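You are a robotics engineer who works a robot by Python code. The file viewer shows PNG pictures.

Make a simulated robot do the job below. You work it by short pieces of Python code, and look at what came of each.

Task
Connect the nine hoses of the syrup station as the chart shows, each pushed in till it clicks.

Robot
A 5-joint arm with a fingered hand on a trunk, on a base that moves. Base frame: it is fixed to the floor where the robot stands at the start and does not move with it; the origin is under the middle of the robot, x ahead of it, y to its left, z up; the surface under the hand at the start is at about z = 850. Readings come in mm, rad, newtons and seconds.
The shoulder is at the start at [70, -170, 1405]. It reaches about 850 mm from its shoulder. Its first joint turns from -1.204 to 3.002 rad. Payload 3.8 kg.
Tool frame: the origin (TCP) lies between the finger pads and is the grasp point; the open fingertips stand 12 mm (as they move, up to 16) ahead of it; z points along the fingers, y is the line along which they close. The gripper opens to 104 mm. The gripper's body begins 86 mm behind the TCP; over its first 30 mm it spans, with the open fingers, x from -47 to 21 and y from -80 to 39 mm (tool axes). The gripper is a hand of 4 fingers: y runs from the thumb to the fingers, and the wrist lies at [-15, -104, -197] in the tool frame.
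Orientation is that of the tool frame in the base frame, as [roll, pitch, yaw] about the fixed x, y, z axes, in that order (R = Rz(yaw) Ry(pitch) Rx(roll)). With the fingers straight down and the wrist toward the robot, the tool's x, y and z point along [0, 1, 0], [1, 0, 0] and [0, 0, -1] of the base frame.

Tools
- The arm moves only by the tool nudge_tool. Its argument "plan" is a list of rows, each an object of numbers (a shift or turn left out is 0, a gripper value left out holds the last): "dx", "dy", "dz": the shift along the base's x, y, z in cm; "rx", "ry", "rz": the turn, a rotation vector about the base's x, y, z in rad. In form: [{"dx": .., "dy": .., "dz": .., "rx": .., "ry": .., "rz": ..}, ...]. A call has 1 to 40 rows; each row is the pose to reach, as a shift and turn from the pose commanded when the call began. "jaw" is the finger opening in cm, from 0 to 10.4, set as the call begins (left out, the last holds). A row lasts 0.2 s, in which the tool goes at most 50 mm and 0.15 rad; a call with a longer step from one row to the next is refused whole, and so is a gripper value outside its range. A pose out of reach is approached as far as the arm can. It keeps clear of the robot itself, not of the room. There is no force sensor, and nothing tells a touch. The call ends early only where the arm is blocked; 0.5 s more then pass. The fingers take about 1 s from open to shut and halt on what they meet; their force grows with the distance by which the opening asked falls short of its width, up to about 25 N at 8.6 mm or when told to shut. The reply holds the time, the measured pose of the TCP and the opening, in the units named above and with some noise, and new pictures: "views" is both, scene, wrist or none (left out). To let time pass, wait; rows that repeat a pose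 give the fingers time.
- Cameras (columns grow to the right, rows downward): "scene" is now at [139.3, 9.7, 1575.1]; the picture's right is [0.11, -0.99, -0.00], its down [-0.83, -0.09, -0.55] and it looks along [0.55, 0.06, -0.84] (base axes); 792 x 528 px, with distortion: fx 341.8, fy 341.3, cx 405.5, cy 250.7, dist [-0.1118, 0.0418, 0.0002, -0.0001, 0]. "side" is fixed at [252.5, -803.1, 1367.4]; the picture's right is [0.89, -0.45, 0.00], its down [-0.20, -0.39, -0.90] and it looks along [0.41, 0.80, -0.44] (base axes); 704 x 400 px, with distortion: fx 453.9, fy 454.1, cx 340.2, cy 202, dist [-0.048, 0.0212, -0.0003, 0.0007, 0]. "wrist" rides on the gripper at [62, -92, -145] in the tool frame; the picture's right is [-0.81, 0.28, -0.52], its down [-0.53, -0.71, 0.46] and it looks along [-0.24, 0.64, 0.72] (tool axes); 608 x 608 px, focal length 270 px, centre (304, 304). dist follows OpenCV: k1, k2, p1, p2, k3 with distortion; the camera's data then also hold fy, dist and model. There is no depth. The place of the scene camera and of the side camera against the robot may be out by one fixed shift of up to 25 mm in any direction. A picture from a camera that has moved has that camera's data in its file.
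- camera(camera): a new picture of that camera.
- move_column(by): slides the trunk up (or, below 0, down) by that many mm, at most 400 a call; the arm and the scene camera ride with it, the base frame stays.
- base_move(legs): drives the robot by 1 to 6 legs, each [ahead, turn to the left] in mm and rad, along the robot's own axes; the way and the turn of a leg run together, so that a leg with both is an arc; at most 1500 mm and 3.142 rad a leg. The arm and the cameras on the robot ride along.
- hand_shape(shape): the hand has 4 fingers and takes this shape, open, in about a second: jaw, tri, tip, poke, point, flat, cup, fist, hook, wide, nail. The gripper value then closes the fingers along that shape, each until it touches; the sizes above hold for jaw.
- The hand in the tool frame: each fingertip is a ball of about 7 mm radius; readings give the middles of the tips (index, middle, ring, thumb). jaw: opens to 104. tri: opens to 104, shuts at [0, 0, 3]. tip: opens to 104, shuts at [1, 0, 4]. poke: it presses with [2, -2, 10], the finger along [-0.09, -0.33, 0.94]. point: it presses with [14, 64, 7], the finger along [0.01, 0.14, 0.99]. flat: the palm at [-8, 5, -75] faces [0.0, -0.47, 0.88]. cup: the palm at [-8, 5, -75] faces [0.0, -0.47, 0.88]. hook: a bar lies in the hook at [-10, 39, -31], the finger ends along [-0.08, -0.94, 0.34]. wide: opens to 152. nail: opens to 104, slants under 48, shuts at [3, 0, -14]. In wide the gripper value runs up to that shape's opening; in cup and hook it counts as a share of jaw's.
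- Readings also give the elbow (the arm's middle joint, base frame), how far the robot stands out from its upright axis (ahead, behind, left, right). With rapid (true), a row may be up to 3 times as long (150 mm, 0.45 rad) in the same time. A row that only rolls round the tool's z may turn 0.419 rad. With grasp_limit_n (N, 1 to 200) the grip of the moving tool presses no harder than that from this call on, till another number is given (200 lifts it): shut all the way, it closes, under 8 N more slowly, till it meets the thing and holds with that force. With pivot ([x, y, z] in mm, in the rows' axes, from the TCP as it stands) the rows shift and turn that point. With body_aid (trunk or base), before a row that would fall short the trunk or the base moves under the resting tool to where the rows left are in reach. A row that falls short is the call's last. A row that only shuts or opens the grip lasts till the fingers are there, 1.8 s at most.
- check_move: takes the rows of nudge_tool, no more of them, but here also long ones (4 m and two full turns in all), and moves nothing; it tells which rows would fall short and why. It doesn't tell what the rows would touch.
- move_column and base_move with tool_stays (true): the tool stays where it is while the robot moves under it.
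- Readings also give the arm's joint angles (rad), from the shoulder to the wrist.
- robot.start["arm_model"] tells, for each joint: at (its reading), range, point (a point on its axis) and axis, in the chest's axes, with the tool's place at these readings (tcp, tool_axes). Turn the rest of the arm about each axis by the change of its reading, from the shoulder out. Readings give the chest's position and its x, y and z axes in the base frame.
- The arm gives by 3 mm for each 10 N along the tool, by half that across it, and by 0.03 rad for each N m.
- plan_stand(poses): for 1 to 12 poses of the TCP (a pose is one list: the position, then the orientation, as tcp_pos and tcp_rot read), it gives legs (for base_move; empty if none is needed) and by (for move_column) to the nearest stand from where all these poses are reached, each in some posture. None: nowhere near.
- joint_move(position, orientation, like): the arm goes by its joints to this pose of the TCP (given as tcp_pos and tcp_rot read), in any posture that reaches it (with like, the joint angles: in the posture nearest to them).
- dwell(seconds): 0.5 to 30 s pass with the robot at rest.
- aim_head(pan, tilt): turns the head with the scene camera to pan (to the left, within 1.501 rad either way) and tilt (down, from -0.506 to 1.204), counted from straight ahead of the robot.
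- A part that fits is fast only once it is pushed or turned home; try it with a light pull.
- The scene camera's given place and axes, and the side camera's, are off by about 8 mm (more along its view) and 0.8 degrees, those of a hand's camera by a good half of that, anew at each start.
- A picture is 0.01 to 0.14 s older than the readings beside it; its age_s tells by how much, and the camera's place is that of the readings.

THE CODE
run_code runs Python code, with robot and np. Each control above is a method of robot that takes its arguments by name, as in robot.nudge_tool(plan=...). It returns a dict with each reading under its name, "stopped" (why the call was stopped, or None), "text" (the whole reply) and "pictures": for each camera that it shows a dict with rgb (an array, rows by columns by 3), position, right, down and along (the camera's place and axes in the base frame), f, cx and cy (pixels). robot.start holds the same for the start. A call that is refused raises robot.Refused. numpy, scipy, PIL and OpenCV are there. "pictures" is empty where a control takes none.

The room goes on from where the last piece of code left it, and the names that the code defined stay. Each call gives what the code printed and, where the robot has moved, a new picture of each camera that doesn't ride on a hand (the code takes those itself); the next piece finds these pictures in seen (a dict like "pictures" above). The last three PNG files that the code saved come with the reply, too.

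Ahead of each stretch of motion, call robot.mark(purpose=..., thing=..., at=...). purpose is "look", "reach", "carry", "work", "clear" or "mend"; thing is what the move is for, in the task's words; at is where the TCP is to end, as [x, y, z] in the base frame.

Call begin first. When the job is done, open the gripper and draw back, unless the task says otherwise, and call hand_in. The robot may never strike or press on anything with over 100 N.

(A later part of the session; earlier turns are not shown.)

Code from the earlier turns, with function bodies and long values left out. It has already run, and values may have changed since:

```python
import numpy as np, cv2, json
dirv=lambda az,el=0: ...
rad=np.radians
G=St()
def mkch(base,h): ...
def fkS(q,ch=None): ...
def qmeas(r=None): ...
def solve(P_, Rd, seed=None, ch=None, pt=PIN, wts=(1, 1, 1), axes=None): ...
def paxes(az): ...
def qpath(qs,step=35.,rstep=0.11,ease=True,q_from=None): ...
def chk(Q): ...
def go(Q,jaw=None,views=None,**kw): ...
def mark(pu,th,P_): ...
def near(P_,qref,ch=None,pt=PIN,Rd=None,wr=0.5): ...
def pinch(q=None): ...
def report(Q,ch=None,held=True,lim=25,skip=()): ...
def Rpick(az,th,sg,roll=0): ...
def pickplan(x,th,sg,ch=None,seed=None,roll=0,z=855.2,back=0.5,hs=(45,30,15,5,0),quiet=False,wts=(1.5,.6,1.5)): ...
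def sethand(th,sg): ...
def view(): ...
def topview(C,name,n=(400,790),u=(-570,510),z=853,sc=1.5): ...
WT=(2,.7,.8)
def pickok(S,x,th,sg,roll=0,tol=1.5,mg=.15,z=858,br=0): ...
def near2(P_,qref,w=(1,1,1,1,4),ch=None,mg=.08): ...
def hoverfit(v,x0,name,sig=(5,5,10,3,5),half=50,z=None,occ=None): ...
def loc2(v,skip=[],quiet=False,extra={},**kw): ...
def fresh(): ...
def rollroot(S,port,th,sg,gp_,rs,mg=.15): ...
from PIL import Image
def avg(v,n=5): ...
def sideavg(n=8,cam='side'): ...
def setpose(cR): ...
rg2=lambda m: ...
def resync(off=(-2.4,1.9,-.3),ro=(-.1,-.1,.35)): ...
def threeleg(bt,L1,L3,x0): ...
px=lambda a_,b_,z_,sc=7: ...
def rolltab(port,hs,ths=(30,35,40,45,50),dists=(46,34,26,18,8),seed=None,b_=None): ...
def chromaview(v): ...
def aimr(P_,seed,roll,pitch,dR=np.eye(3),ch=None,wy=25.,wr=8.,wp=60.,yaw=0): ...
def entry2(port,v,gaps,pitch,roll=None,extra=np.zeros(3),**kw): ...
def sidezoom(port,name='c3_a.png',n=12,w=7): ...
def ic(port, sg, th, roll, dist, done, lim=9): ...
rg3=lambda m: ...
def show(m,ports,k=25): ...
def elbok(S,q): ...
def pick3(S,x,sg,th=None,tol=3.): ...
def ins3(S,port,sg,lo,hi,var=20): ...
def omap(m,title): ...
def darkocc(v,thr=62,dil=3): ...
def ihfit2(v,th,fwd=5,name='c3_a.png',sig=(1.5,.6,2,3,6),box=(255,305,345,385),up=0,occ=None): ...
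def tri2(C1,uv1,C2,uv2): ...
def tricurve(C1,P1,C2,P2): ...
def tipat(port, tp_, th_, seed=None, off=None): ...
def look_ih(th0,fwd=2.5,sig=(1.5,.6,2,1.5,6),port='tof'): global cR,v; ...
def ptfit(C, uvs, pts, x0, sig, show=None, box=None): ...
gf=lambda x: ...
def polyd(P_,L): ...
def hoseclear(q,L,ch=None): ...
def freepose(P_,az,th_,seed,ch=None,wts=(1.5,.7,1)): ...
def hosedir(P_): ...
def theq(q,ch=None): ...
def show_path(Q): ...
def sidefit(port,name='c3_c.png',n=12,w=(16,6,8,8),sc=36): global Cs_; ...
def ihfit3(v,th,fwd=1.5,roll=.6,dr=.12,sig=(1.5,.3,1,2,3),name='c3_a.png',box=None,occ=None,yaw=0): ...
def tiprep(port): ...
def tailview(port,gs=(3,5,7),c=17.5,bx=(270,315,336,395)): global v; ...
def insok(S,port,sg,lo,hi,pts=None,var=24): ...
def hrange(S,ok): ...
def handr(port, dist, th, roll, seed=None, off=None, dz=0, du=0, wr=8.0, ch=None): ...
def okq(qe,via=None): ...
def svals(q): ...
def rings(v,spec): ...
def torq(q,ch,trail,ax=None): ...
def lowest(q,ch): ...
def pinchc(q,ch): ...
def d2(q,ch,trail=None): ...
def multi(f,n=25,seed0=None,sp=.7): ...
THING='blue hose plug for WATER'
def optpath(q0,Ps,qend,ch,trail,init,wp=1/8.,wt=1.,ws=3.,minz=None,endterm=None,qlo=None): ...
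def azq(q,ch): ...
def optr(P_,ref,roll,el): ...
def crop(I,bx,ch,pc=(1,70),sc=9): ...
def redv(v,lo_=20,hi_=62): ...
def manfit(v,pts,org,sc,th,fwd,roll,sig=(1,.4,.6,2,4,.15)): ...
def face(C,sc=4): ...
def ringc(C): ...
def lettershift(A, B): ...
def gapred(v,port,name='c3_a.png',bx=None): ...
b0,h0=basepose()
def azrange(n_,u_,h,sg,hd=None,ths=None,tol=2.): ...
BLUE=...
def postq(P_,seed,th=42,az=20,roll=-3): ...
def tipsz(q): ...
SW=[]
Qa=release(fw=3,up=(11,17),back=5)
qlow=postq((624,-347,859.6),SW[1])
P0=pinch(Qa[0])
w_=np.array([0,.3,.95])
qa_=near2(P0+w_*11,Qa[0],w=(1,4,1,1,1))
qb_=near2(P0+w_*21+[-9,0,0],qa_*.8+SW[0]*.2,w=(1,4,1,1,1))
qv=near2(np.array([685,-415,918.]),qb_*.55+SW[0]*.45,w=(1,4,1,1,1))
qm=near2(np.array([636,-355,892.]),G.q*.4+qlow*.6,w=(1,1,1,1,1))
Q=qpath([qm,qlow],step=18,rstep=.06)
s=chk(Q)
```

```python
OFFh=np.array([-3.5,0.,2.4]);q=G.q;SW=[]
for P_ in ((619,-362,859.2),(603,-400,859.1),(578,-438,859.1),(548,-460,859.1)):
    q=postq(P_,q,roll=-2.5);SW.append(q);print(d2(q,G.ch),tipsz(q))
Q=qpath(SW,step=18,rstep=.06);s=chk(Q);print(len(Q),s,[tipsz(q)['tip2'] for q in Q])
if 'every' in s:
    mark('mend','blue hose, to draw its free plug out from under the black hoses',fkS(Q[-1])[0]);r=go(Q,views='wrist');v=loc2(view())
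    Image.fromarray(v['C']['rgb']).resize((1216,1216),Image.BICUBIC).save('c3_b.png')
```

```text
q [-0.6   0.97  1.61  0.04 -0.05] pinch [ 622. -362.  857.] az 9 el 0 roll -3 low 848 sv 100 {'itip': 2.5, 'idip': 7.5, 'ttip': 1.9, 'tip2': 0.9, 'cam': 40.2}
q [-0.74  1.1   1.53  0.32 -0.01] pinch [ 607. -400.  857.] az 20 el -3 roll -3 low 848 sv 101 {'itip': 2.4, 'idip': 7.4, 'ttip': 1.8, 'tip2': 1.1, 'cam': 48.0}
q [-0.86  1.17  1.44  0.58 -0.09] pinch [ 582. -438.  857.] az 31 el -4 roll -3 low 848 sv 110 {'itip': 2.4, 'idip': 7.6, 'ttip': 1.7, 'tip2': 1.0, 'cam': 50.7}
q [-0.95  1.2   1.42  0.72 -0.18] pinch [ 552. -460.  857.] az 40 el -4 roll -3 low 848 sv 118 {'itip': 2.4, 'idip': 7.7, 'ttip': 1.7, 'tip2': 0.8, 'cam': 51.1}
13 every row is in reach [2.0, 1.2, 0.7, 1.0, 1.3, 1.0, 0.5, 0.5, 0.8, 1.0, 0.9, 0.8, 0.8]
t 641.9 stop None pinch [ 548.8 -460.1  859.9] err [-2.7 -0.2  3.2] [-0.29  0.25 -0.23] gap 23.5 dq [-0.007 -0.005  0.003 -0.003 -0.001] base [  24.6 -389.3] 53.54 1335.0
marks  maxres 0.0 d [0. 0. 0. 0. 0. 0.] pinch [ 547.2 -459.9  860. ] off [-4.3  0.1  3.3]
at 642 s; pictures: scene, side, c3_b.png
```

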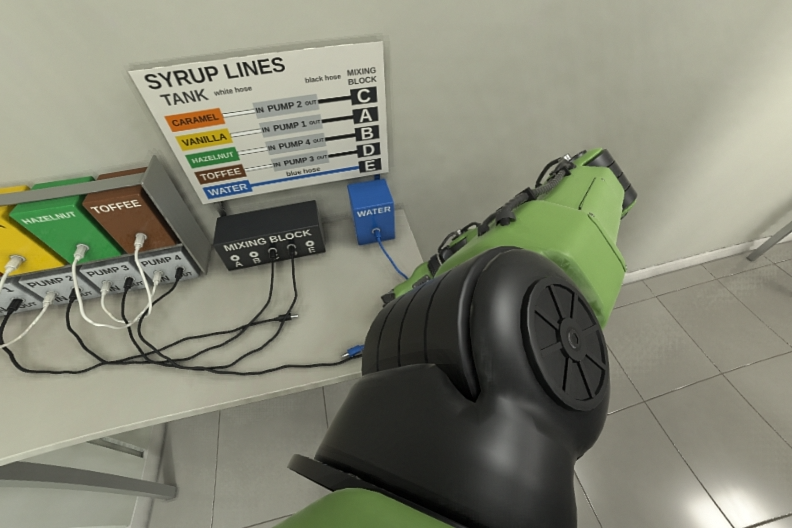

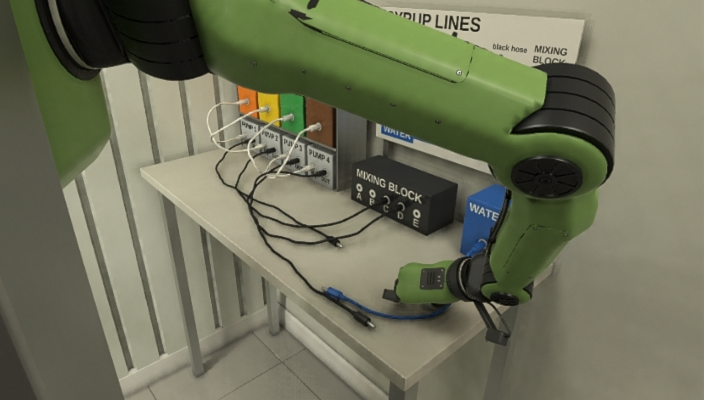

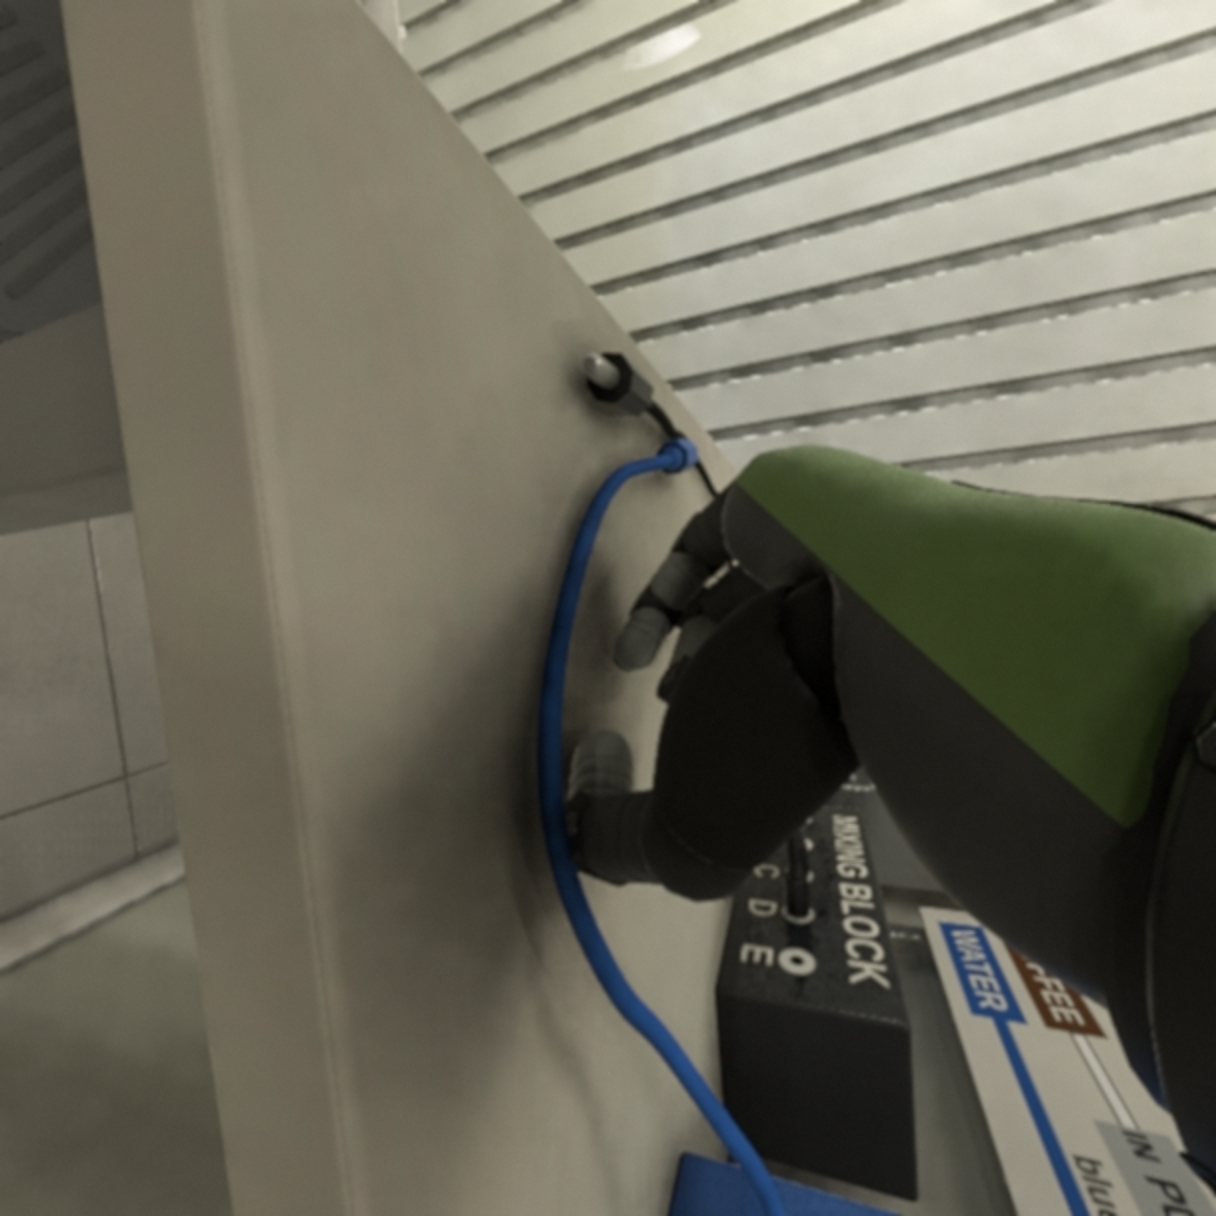

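```python
Cs_=sideavg(6,'scene');Cd_=sideavg(6)
Image.fromarray(np.vstack([topview(C_,None,n=(410,620),u=(-560,-180),sc=4,z=857) for C_ in (Cs_,Cd_)])).save('c3_b.png')
```

```text
at 642 s; pictures: c3_b.png
```

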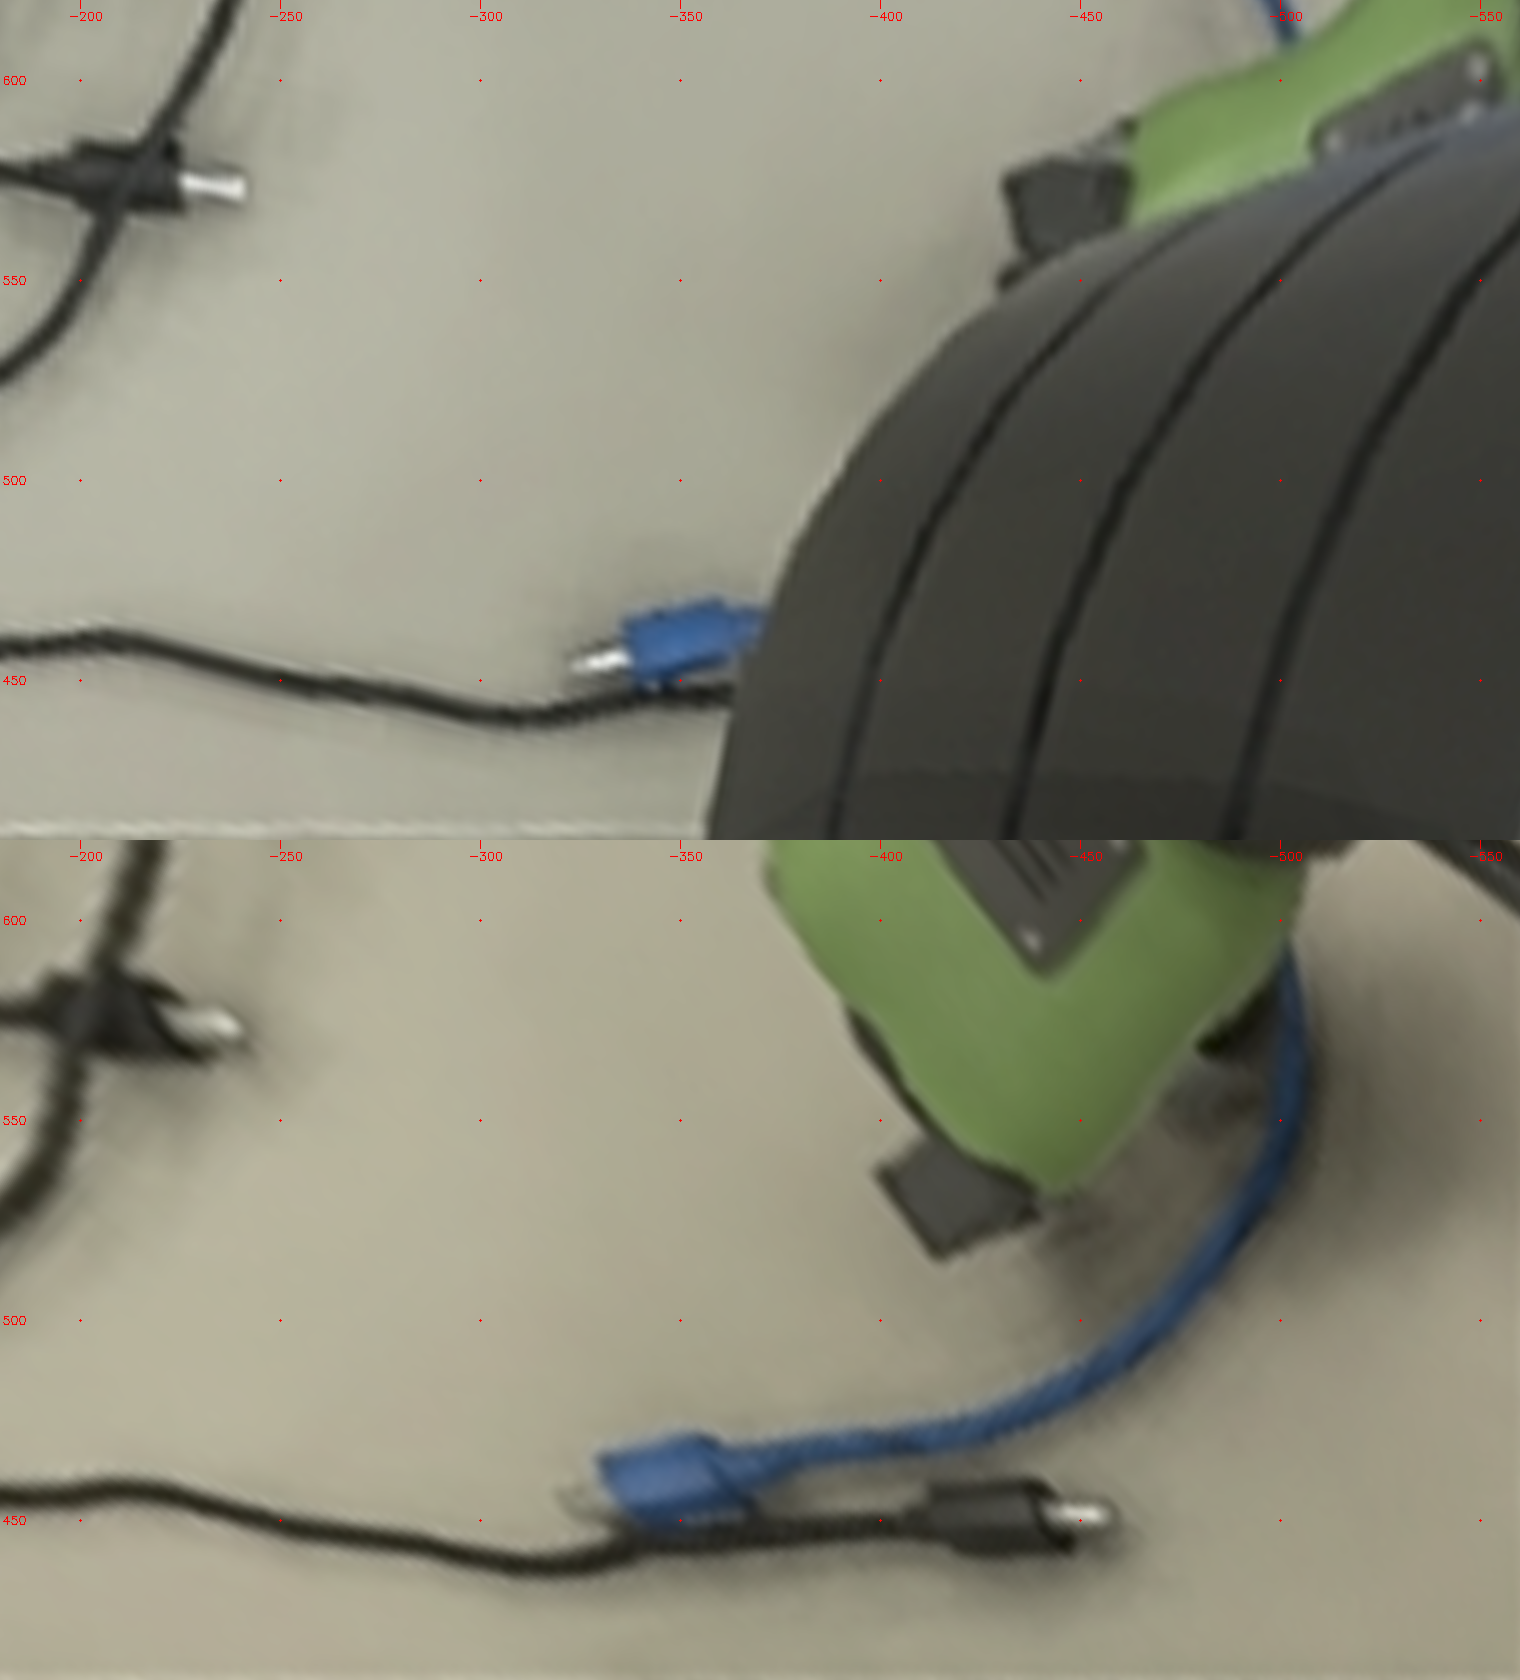

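```python
for hd in (44,47,50,53.5):
    print(hd,[(n_,u_,azrange(n_,u_,1335,1,hd=hd)) for n_,u_ in ((460,-330),(505,-335),(530,-335))])
    S1=np.array([[b0[0],b0[1],rad(hd),1335]],float);s='   E'
    for th_,g_ in ((31,-25),(28,-10),(26,0),(24,15)):
        ra,qa=rollroot(S1,'E',th_,1,g_,np.arange(0,75,5.));s+=' | %.0f %s'%(ra[0],qa[0].round(2))
    print(s)
```

```text
44 [(460, -330, '96..100'), (505, -335, '92..96'), (530, -335, '88..92')]
   E | 35 [ 0.46  0.42  1.22 -1.47  2.61] | 33 [ 0.46  0.39  1.24 -1.56  2.55] | 32 [ 0.45  0.4   1.28 -1.6   2.53] | 31 [ 0.42  0.4   1.34 -1.65  2.52]
47 [(460, -330, '100..104'), (505, -335, '96..100'), (530, -335, '92..96')]
   E | 32 [ 0.44  0.46  1.22 -1.52  2.62] | 30 [ 0.41  0.47  1.28 -1.57  2.6 ] | 29 [ 0.43  0.43  1.28 -1.65  2.55] | 28 [ 0.4   0.43  1.33 -1.69  2.53]
50 [(460, -330, '108..108'), (505, -335, '100..104'), (530, -335, '96..100')]
   E | 29 [ 0.42  0.49  1.22 -1.56  2.63] | 27 [ 0.4   0.5   1.28 -1.62  2.61] | 25 [ 0.38  0.51  1.31 -1.65  2.59] | 24 [ 0.39  0.47  1.32 -1.74  2.55]
53.5 [(460, -330, '116..120'), (505, -335, '108..116'), (530, -335, '104..112')]
   E | 25 [ 0.39  0.54  1.21 -1.61  2.65] | 23 [ 0.37  0.55  1.27 -1.66  2.63] | 21 [ 0.35  0.56  1.3  -1.7   2.61] | 20 [ 0.32  0.56  1.36 -1.74  2.6 ]
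at 642 s; pictures: none, as the robot has not moved
```

```python
ch46=mkch([b0[0],b0[1],rad(46)],1335);sethand(28,1);AXP=G.ax.copy()
S1=np.array([[b0[0],b0[1],rad(46),1335]],float);ok,qq,res=pickok(S1,np.array((490,-335,99.)),28,1,roll=2,tol=3);print(ok,qq,res)
qpre=solve(np.array([480,-338,925.]),Rpick(101,28,1,2),qq[0],ch46,axes=paxes(rad(101)),wts=(1,.5,.7))[0];print(d2(qpre,ch46),d2(qpre,G.ch))
qa_=near(pinch()+[8,10,4],G.q,wr=1);qb_=near2(pinch()+[12,26,30],G.q*.95+qpre*.05)
BLUE=np.array([[713,-457,895],[660,-478,880],[600,-500,860],[545,-498,853.5],[490,-462,853.5],[470,-410,853.5],[461,-349,858]])
for t in np.linspace(0,1,6):
    q=qb_+(qpre-qb_)*t;print(d2(q,G.ch),hoseclear(q,BLUE))
Q=qpath([qa_,qb_,qpre],step=36,rstep=.12);print(len(Q),chk(Q));report(Q,held=False)
```

```text
[ True] [[-0.55  0.59  2.04 -0.74  1.42]] [-0.95]
q [-0.66  0.81  2.27 -0.86  1.64] pinch [ 480. -338.  925.] az 100 el 0 roll -1 low 917 sv 64 q [-0.66  0.81  2.27 -0.86  1.64] pinch [ 469. -279.  925.] az 107 el 0 roll -1 low 917 sv 64
q [-0.94  1.31  1.43  0.79 -0.09] pinch [ 564. -434.  886.] az -136 el -66 roll -6 low 876 sv 125 (35, 'tip2')
q [-0.88  1.21  1.6   0.46  0.26] pinch [ 544. -402.  866.] az -165 el -53 roll -12 low 852 sv 109 (40, 'tmid')
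q [-0.82  1.11  1.77  0.13  0.61] pinch [ 523. -366.  861.] az 171 el -39 roll -15 low 846 sv 102 (37, 'tmid')
q [-0.77  1.01  1.93 -0.2   0.95] pinch [ 503. -331.  871.] az 150 el -25 roll -14 low 856 sv 98 (13, 'tip2')
q [-0.71  0.91  2.1  -0.53  1.3 ] pinch [ 485. -300.  893.] az 129 el -11 roll -9 low 881 sv 79 (30, 'tip2')
q [-0.66  0.81  2.27 -0.86  1.64] pinch [ 469. -279.  925.] az 107 el 0 roll -1 low 917 sv 64 (73, 'rdip')
23 every row is in reach
clear table/tip2:2@0 table/itip:3@0 table/ttip:3@0 table/idip:9@0 table/imid:16@0 table/mdip:25@0 | margin 0.22
at 642 s; pictures: scene, side
```

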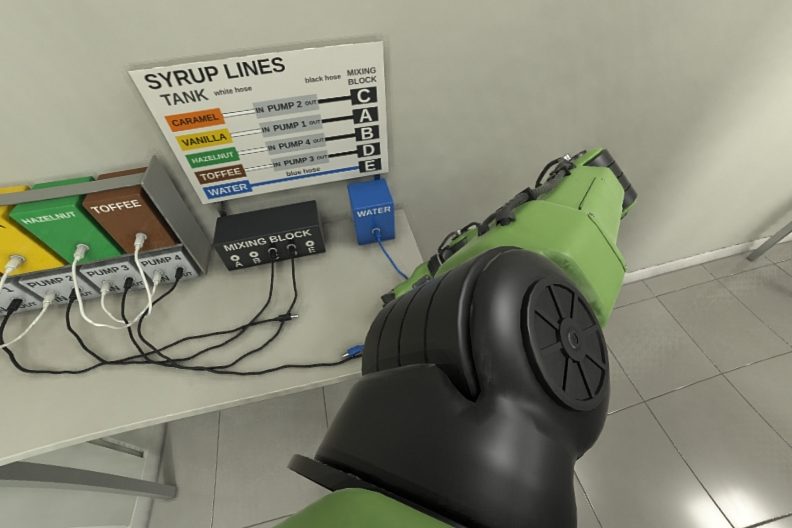

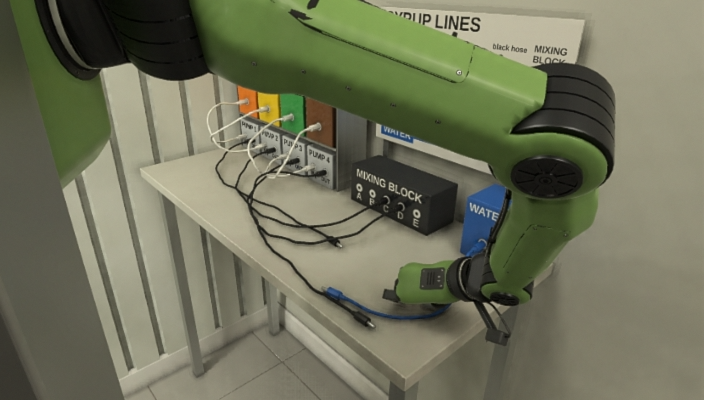

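```python
qm=near2(np.array([525,-365,915.]),(qb_+qpre)/2,w=(1,1,1,1,3));print(d2(qm,G.ch))
Q=qpath([qa_,qb_,qm,qpre],step=36,rstep=.12);s=chk(Q);print(len(Q),s,[round(lowest(q,G.ch)) for q in Q],[round(svals(q)) for q in Q])
THING='blue hose plug for E'
if 'every' in s:
    mark('reach',THING,fkS(Q[-1])[0]);r=go(Q,jaw=2.8,views='wrist');v=avg(loc2(view()),2)
    Image.fromarray(v['C']['rgb']).resize((1216,1216),Image.BICUBIC).save('c3_a.png')
    Cd_=sideavg(4);Image.fromarray(np.vstack([topview(C_,None,n=(410,620),u=(-560,-180),sc=4,z=857) for C_ in (v['C'],Cd_)])).save('c3_b.png')
```

```text
q [-0.91  1.43  1.67  0.53  0.79] pinch [ 525. -363.  912.] az -171 el -30 roll -17 low 896 sv 118
24 every row is in reach [852, 868, 880, 883, 886, 888, 891, 893, 896, 898, 899, 899, 899, 900, 900, 901, 902, 903, 905, 908, 911, 914, 916, 917] [117, 122, 126, 125, 124, 123, 122, 120, 118, 116, 113, 110, 107, 105, 104, 103, 97, 89, 83, 76, 71, 67, 65, 65]
t 647.5 stop None pinch [ 465.7 -278.   927.9] err [-3.7  0.8  3. ] [0.43 0.6  0.3 ] gap 27.1 dq [-0.011 -0.001 -0.003  0.018  0.003] base [  24.6 -389.3] 53.54 1335.0
marks A B E m1 m2 m3 maxres 0.37 d [-0.  -0.1 -0.8 -0.9  0.6 -0.7] pinch [ 466.5 -278.2  927.4] off [-2.8  0.6  2.4]
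at 652 s; pictures: scene, side, c3_a.png, c3_b.png
```

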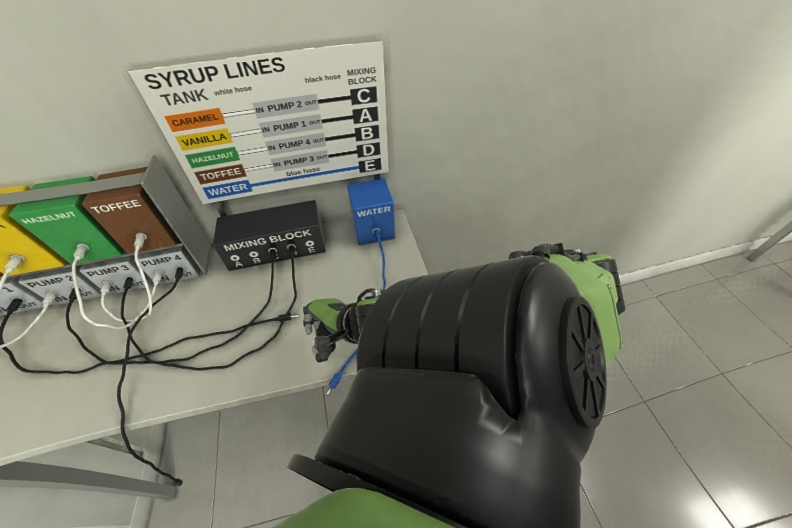

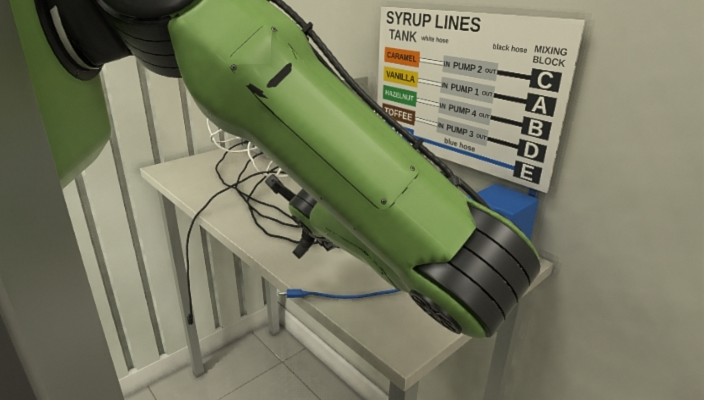

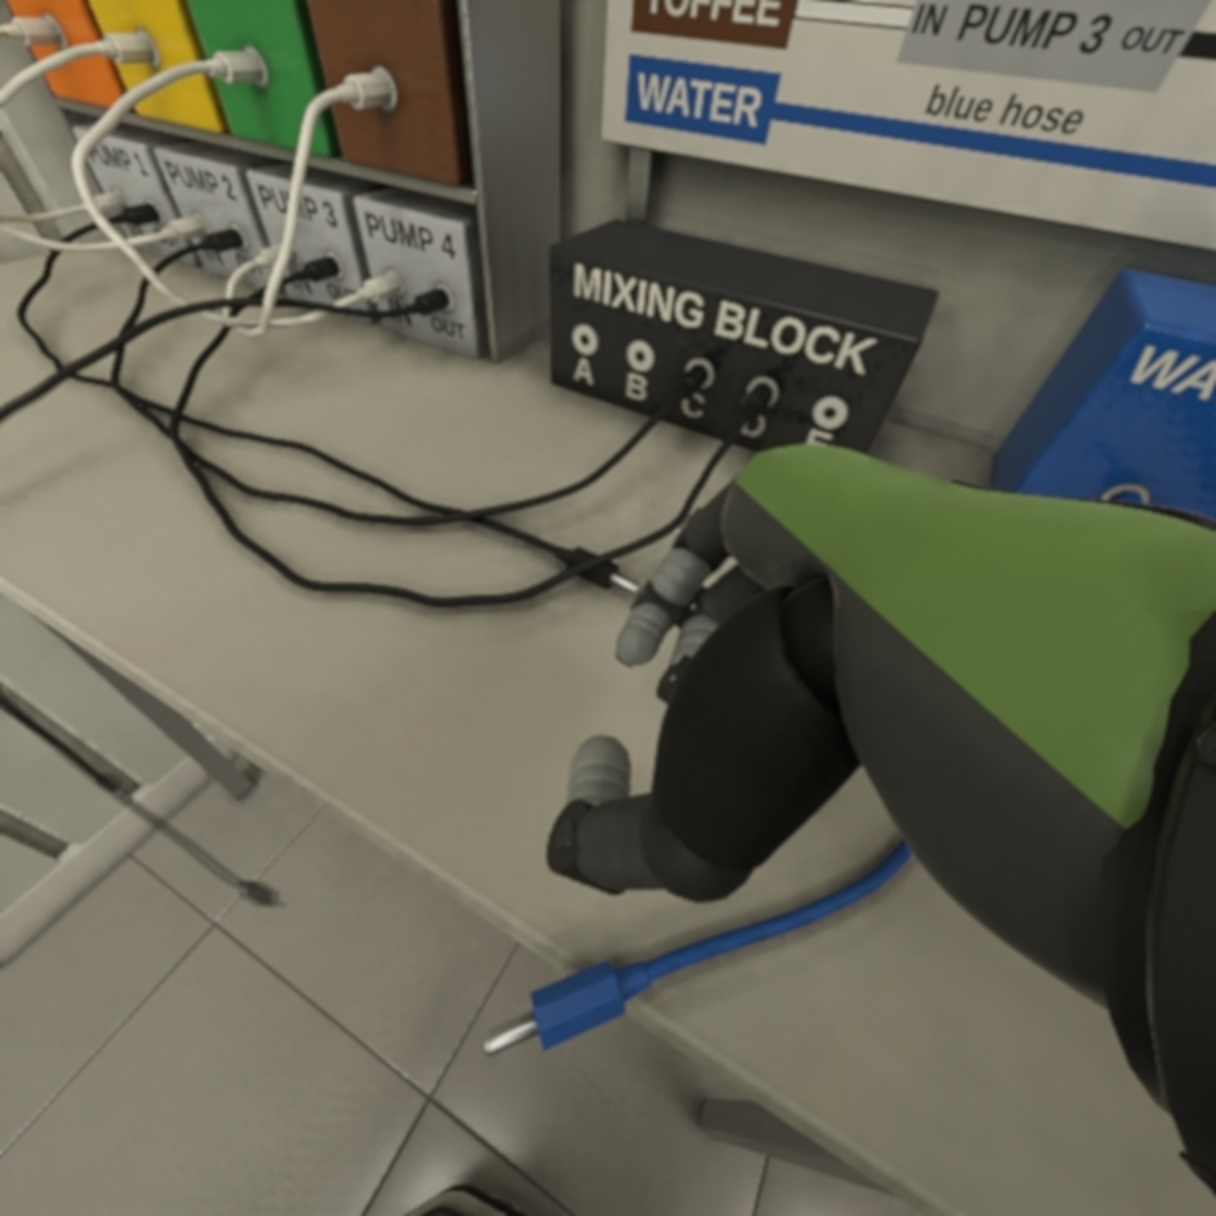

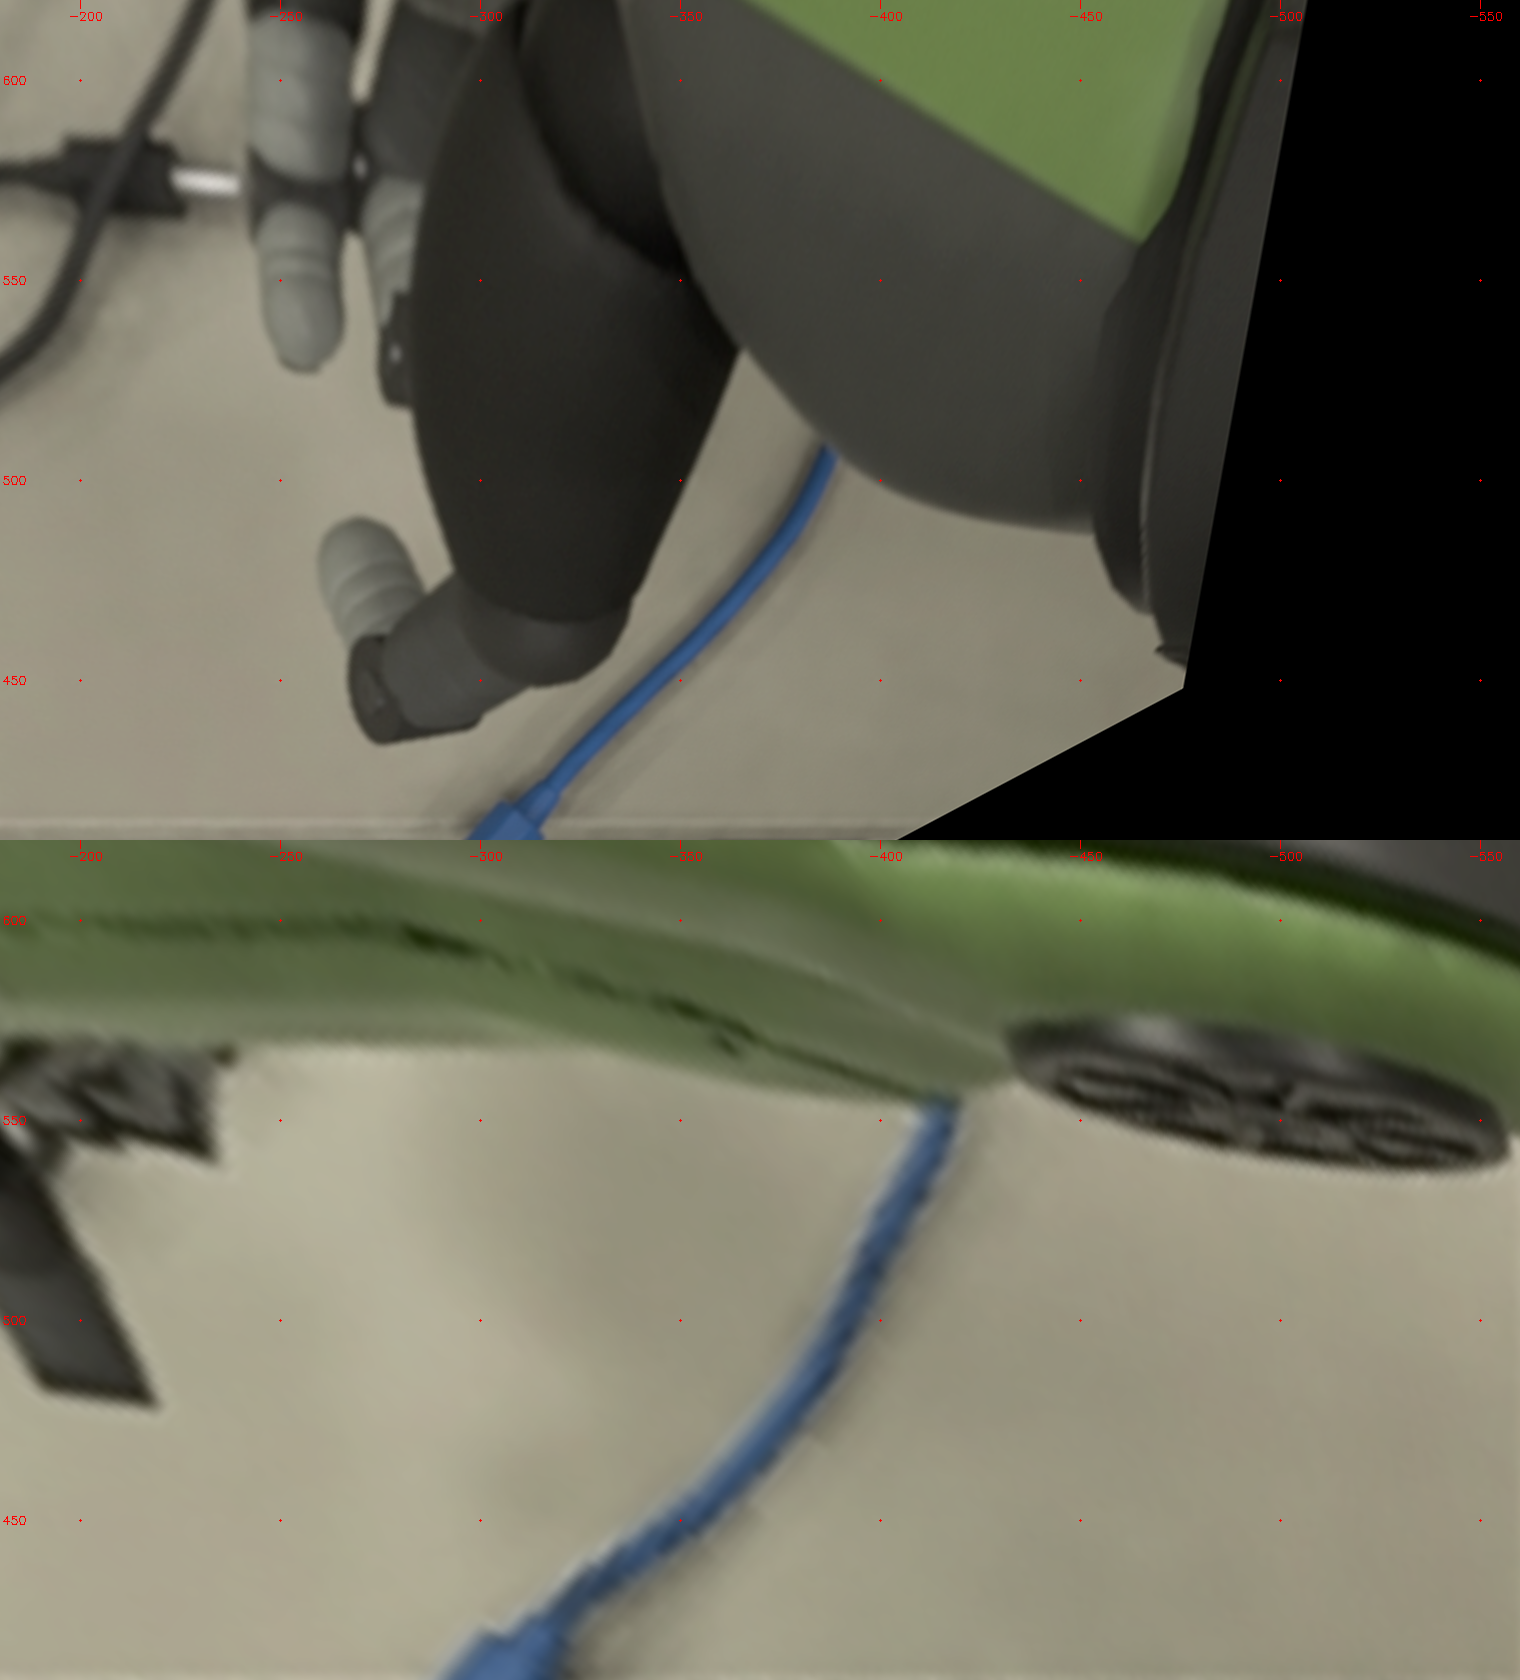

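```python
v=avg(fresh(),2);Cs_=sideavg(3,'scene');Cd_=sideavg(3)
Image.fromarray(v['C']['rgb']).resize((1216,1216),Image.BICUBIC).save('c3_a.png')
Image.fromarray(np.hstack([cv2.resize(Cs_['rgb'][230:528,40:400],None,fx=3,fy=3,interpolation=cv2.INTER_CUBIC),cv2.resize(Cd_['rgb'][102:400,130:430],None,fx=3,fy=3,interpolation=cv2.INTER_CUBIC)])).save('c3_b.png')
x,g=hoverfit(v,(402,-300,140),'c3_c.png',z=857.7,sig=(6,6,8,3,5))
```

```text
marks A B E m1 m2 m3 maxres 0.37 d [ 0.  -0.1 -0.8 -1.   0.6 -0.7] pinch [ 466.6 -278.2  927.3] off [-2.7  0.5  2.3]
table fit [ 405.  -301.8  138.5  859.4    3.5    0.7] 351.4
at 658 s; pictures: c3_a.png, c3_b.png, c3_c.png
```

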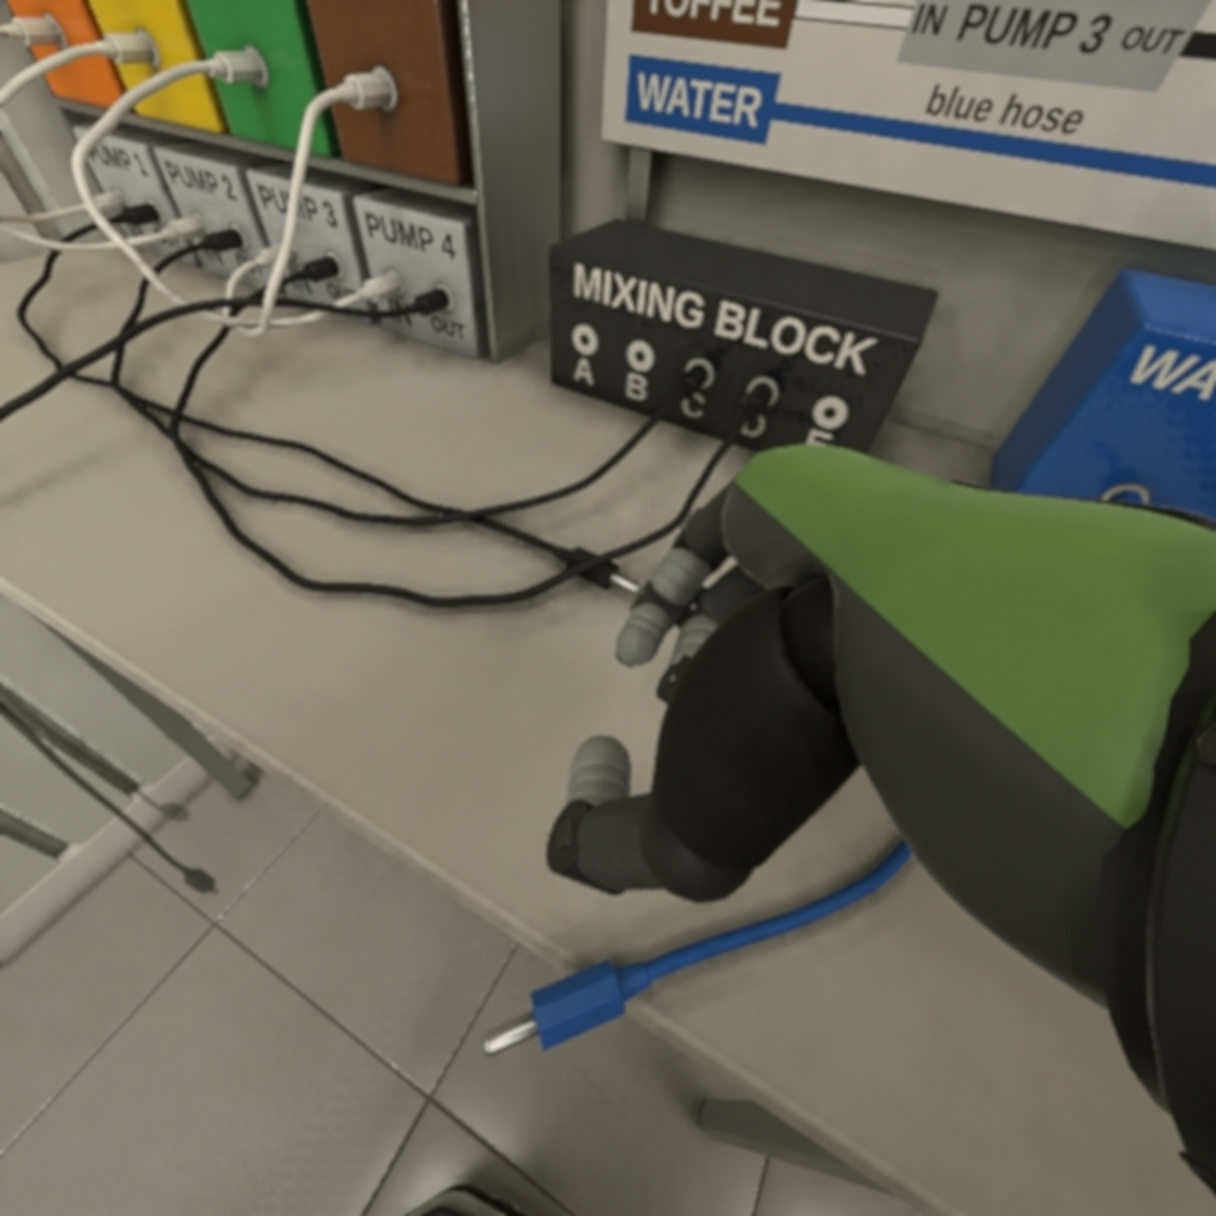

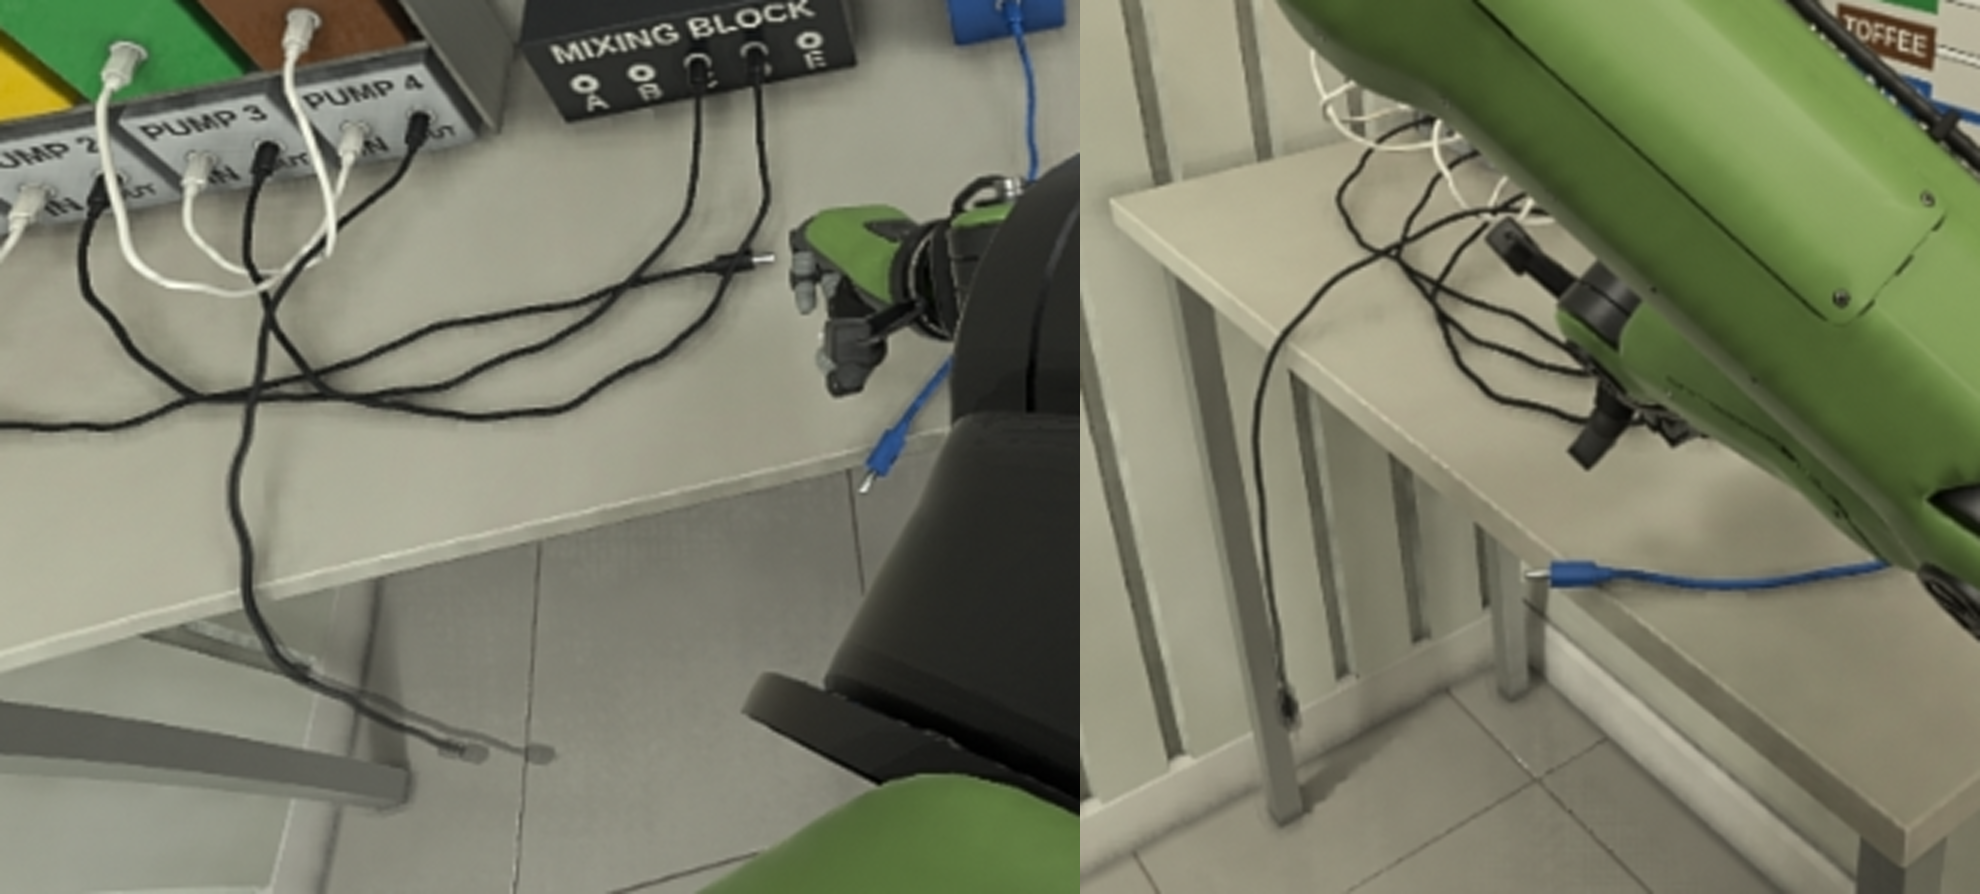

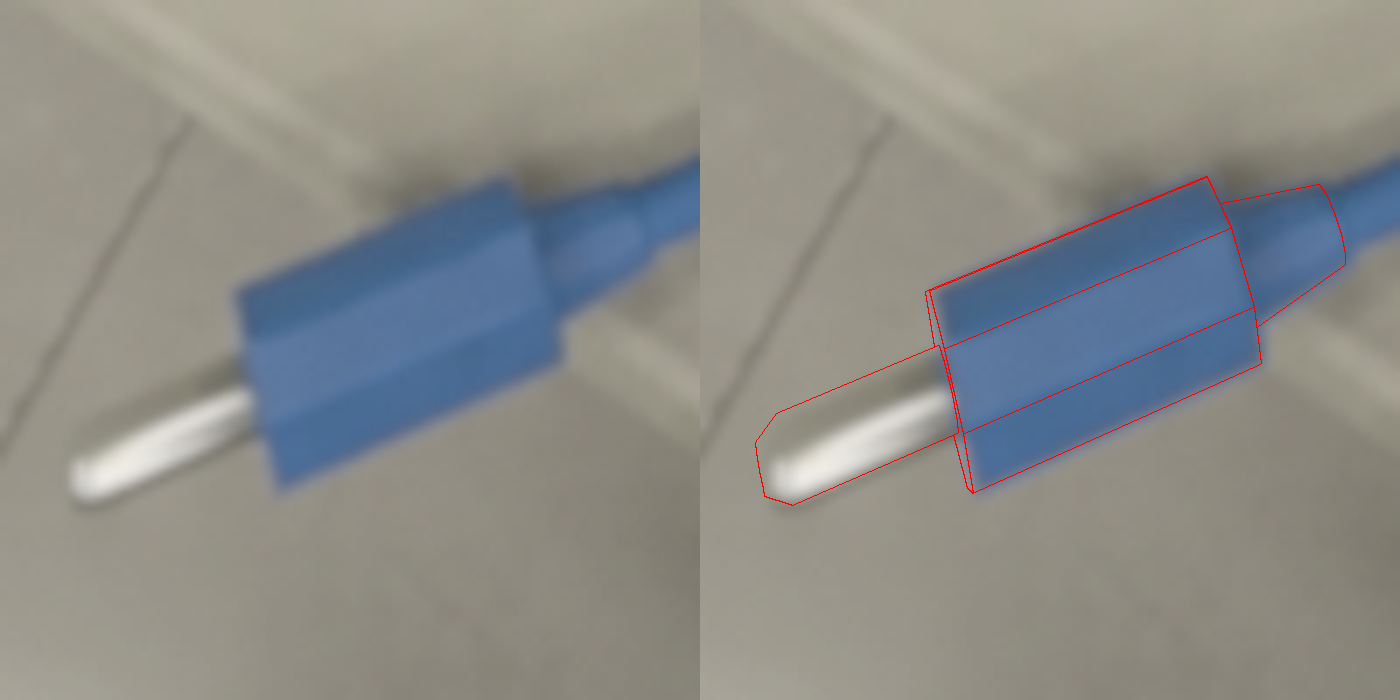

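```python
xL=x.copy()
for hd in (47,50,53.5,57):
    print(hd,[(h,azrange(408,-305,h,1,hd=hd)) for h in (1300,1335,1380,1420)])
for th_ in (24,28,32):
    qs=pickplan(xL[:3],th_,1,roll=2,z=858.5,back=4.5,hs=(24,0),wts=WT);print(d2(qs[-1],G.ch),d2(qs[0],G.ch),chk(qpath(qs)))
```

```text
47 [(1300, '104..108'), (1335, '104..108'), (1380, '104..108'), (1420, '104..108')]
50 [(1300, '108..112'), (1335, '108..112'), (1380, '108..112'), (1420, '108..112')]
53.5 [(1300, '116..124'), (1335, '116..120'), (1380, '112..116'), (1420, '112..116')]
57 [(1300, '132..140'), (1335, '124..128'), (1380, '120..120'), (1420, '116..120')]
pick q [-0.73  0.55  2.19 -0.72  0.96] err roll,pitch,yaw [ -2.1 -10.5 -10.5] 0.29
q [-0.73  0.55  2.19 -0.72  0.96] pinch [ 408. -305.  859.] az 127 el -14 roll -4 low 850 sv 84 q [-0.8   0.71  2.21 -0.57  1.12] pinch [ 408. -305.  883.] az 131 el -9 roll -6 low 872 sv 78 every row is in reach
pick q [-0.75  0.58  2.16 -0.64  1.06] err roll,pitch,yaw [ -2.5 -10.4 -12.4] 0.38
q [-0.75  0.58  2.16 -0.64  1.06] pinch [ 408. -305.  859.] az 125 el -10 roll -4 low 850 sv 86 q [-0.82  0.75  2.18 -0.47  1.22] pinch [ 408. -305.  883.] az 130 el -4 roll -6 low 872 sv 84 every row is in reach
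pick q [-0.77  0.6   2.14 -0.55  1.15] err roll,pitch,yaw [ -2.8  -9.9 -14. ] 0.49
q [-0.77  0.6   2.14 -0.55  1.15] pinch [ 408. -305.  859.] az 124 el -5 roll -4 low 850 sv 88 q [-0.83  0.77  2.14 -0.38  1.29] pinch [ 408. -305.  883.] az 130 el 0 roll -6 low 872 sv 89 every row is in reach
at 660 s; pictures: scene, side
```

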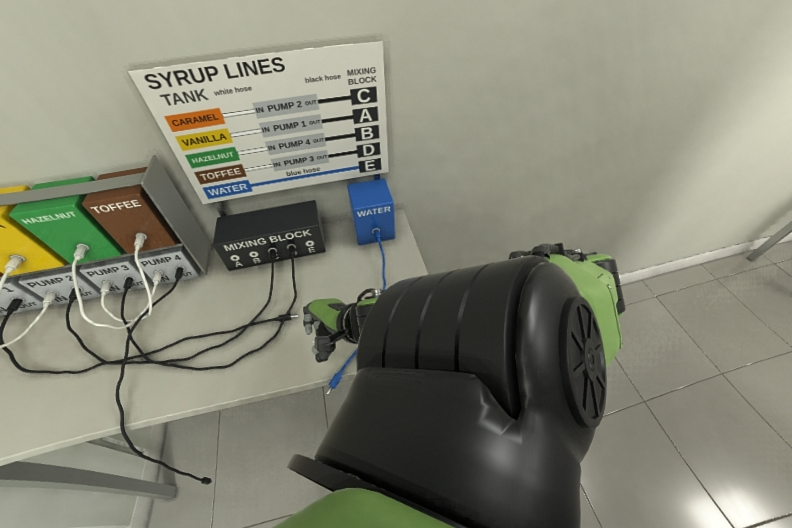

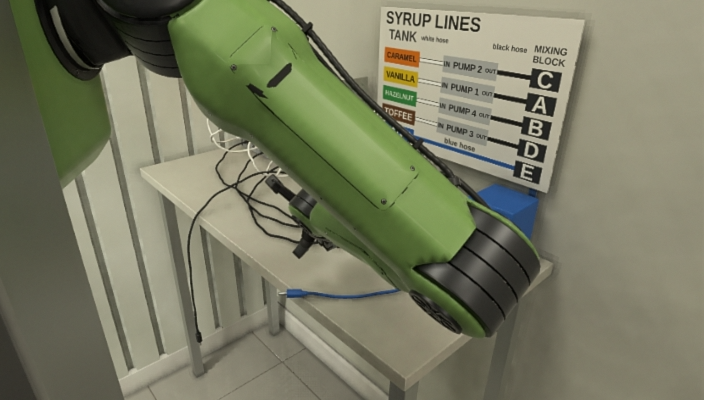

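```python
for hd in (59,60,61,62,63):
    ch=mkch([b0[0],b0[1],rad(hd)],1335)
    q,e,d=solve(xL[[0,1,3]]-4.5*dirv(rad(xL[2])),Rpick(xL[2],29,1,3),np.array([-.7,.6,2.15,-.7,1.1]),ch,axes=paxes(rad(xL[2])),wts=WT);print(hd,e.round(1),d2(q,ch))
```

```text
59 [-1.5 -1.5 -5.1] q [-0.89  0.85  2.07 -0.34  1.42] pinch [ 408. -305.  860.] az 133 el 0 roll 0 low 852 sv 92
60 [-0.8 -0.7 -2.8] q [-0.91  0.89  2.06 -0.29  1.46] pinch [ 408. -305.  860.] az 135 el 0 roll 0 low 852 sv 95
61 [-0.1 -0.1 -0.3] q [-0.94  0.93  2.04 -0.25  1.49] pinch [ 408. -305.  859.] az 138 el 0 roll 0 low 852 sv 97
62 [0.6 0.6 2.2] q [-0.96  0.97  2.02 -0.2   1.52] pinch [ 408. -305.  859.] az 140 el 1 roll 1 low 851 sv 100
63 [1.2 1.8 4.9] q [-0.98  1.01  1.99 -0.13  1.54] pinch [ 408. -304.  859.] az 143 el 2 roll 2 low 851 sv 103
at 660 s; pictures: none, as the robot has not moved
```

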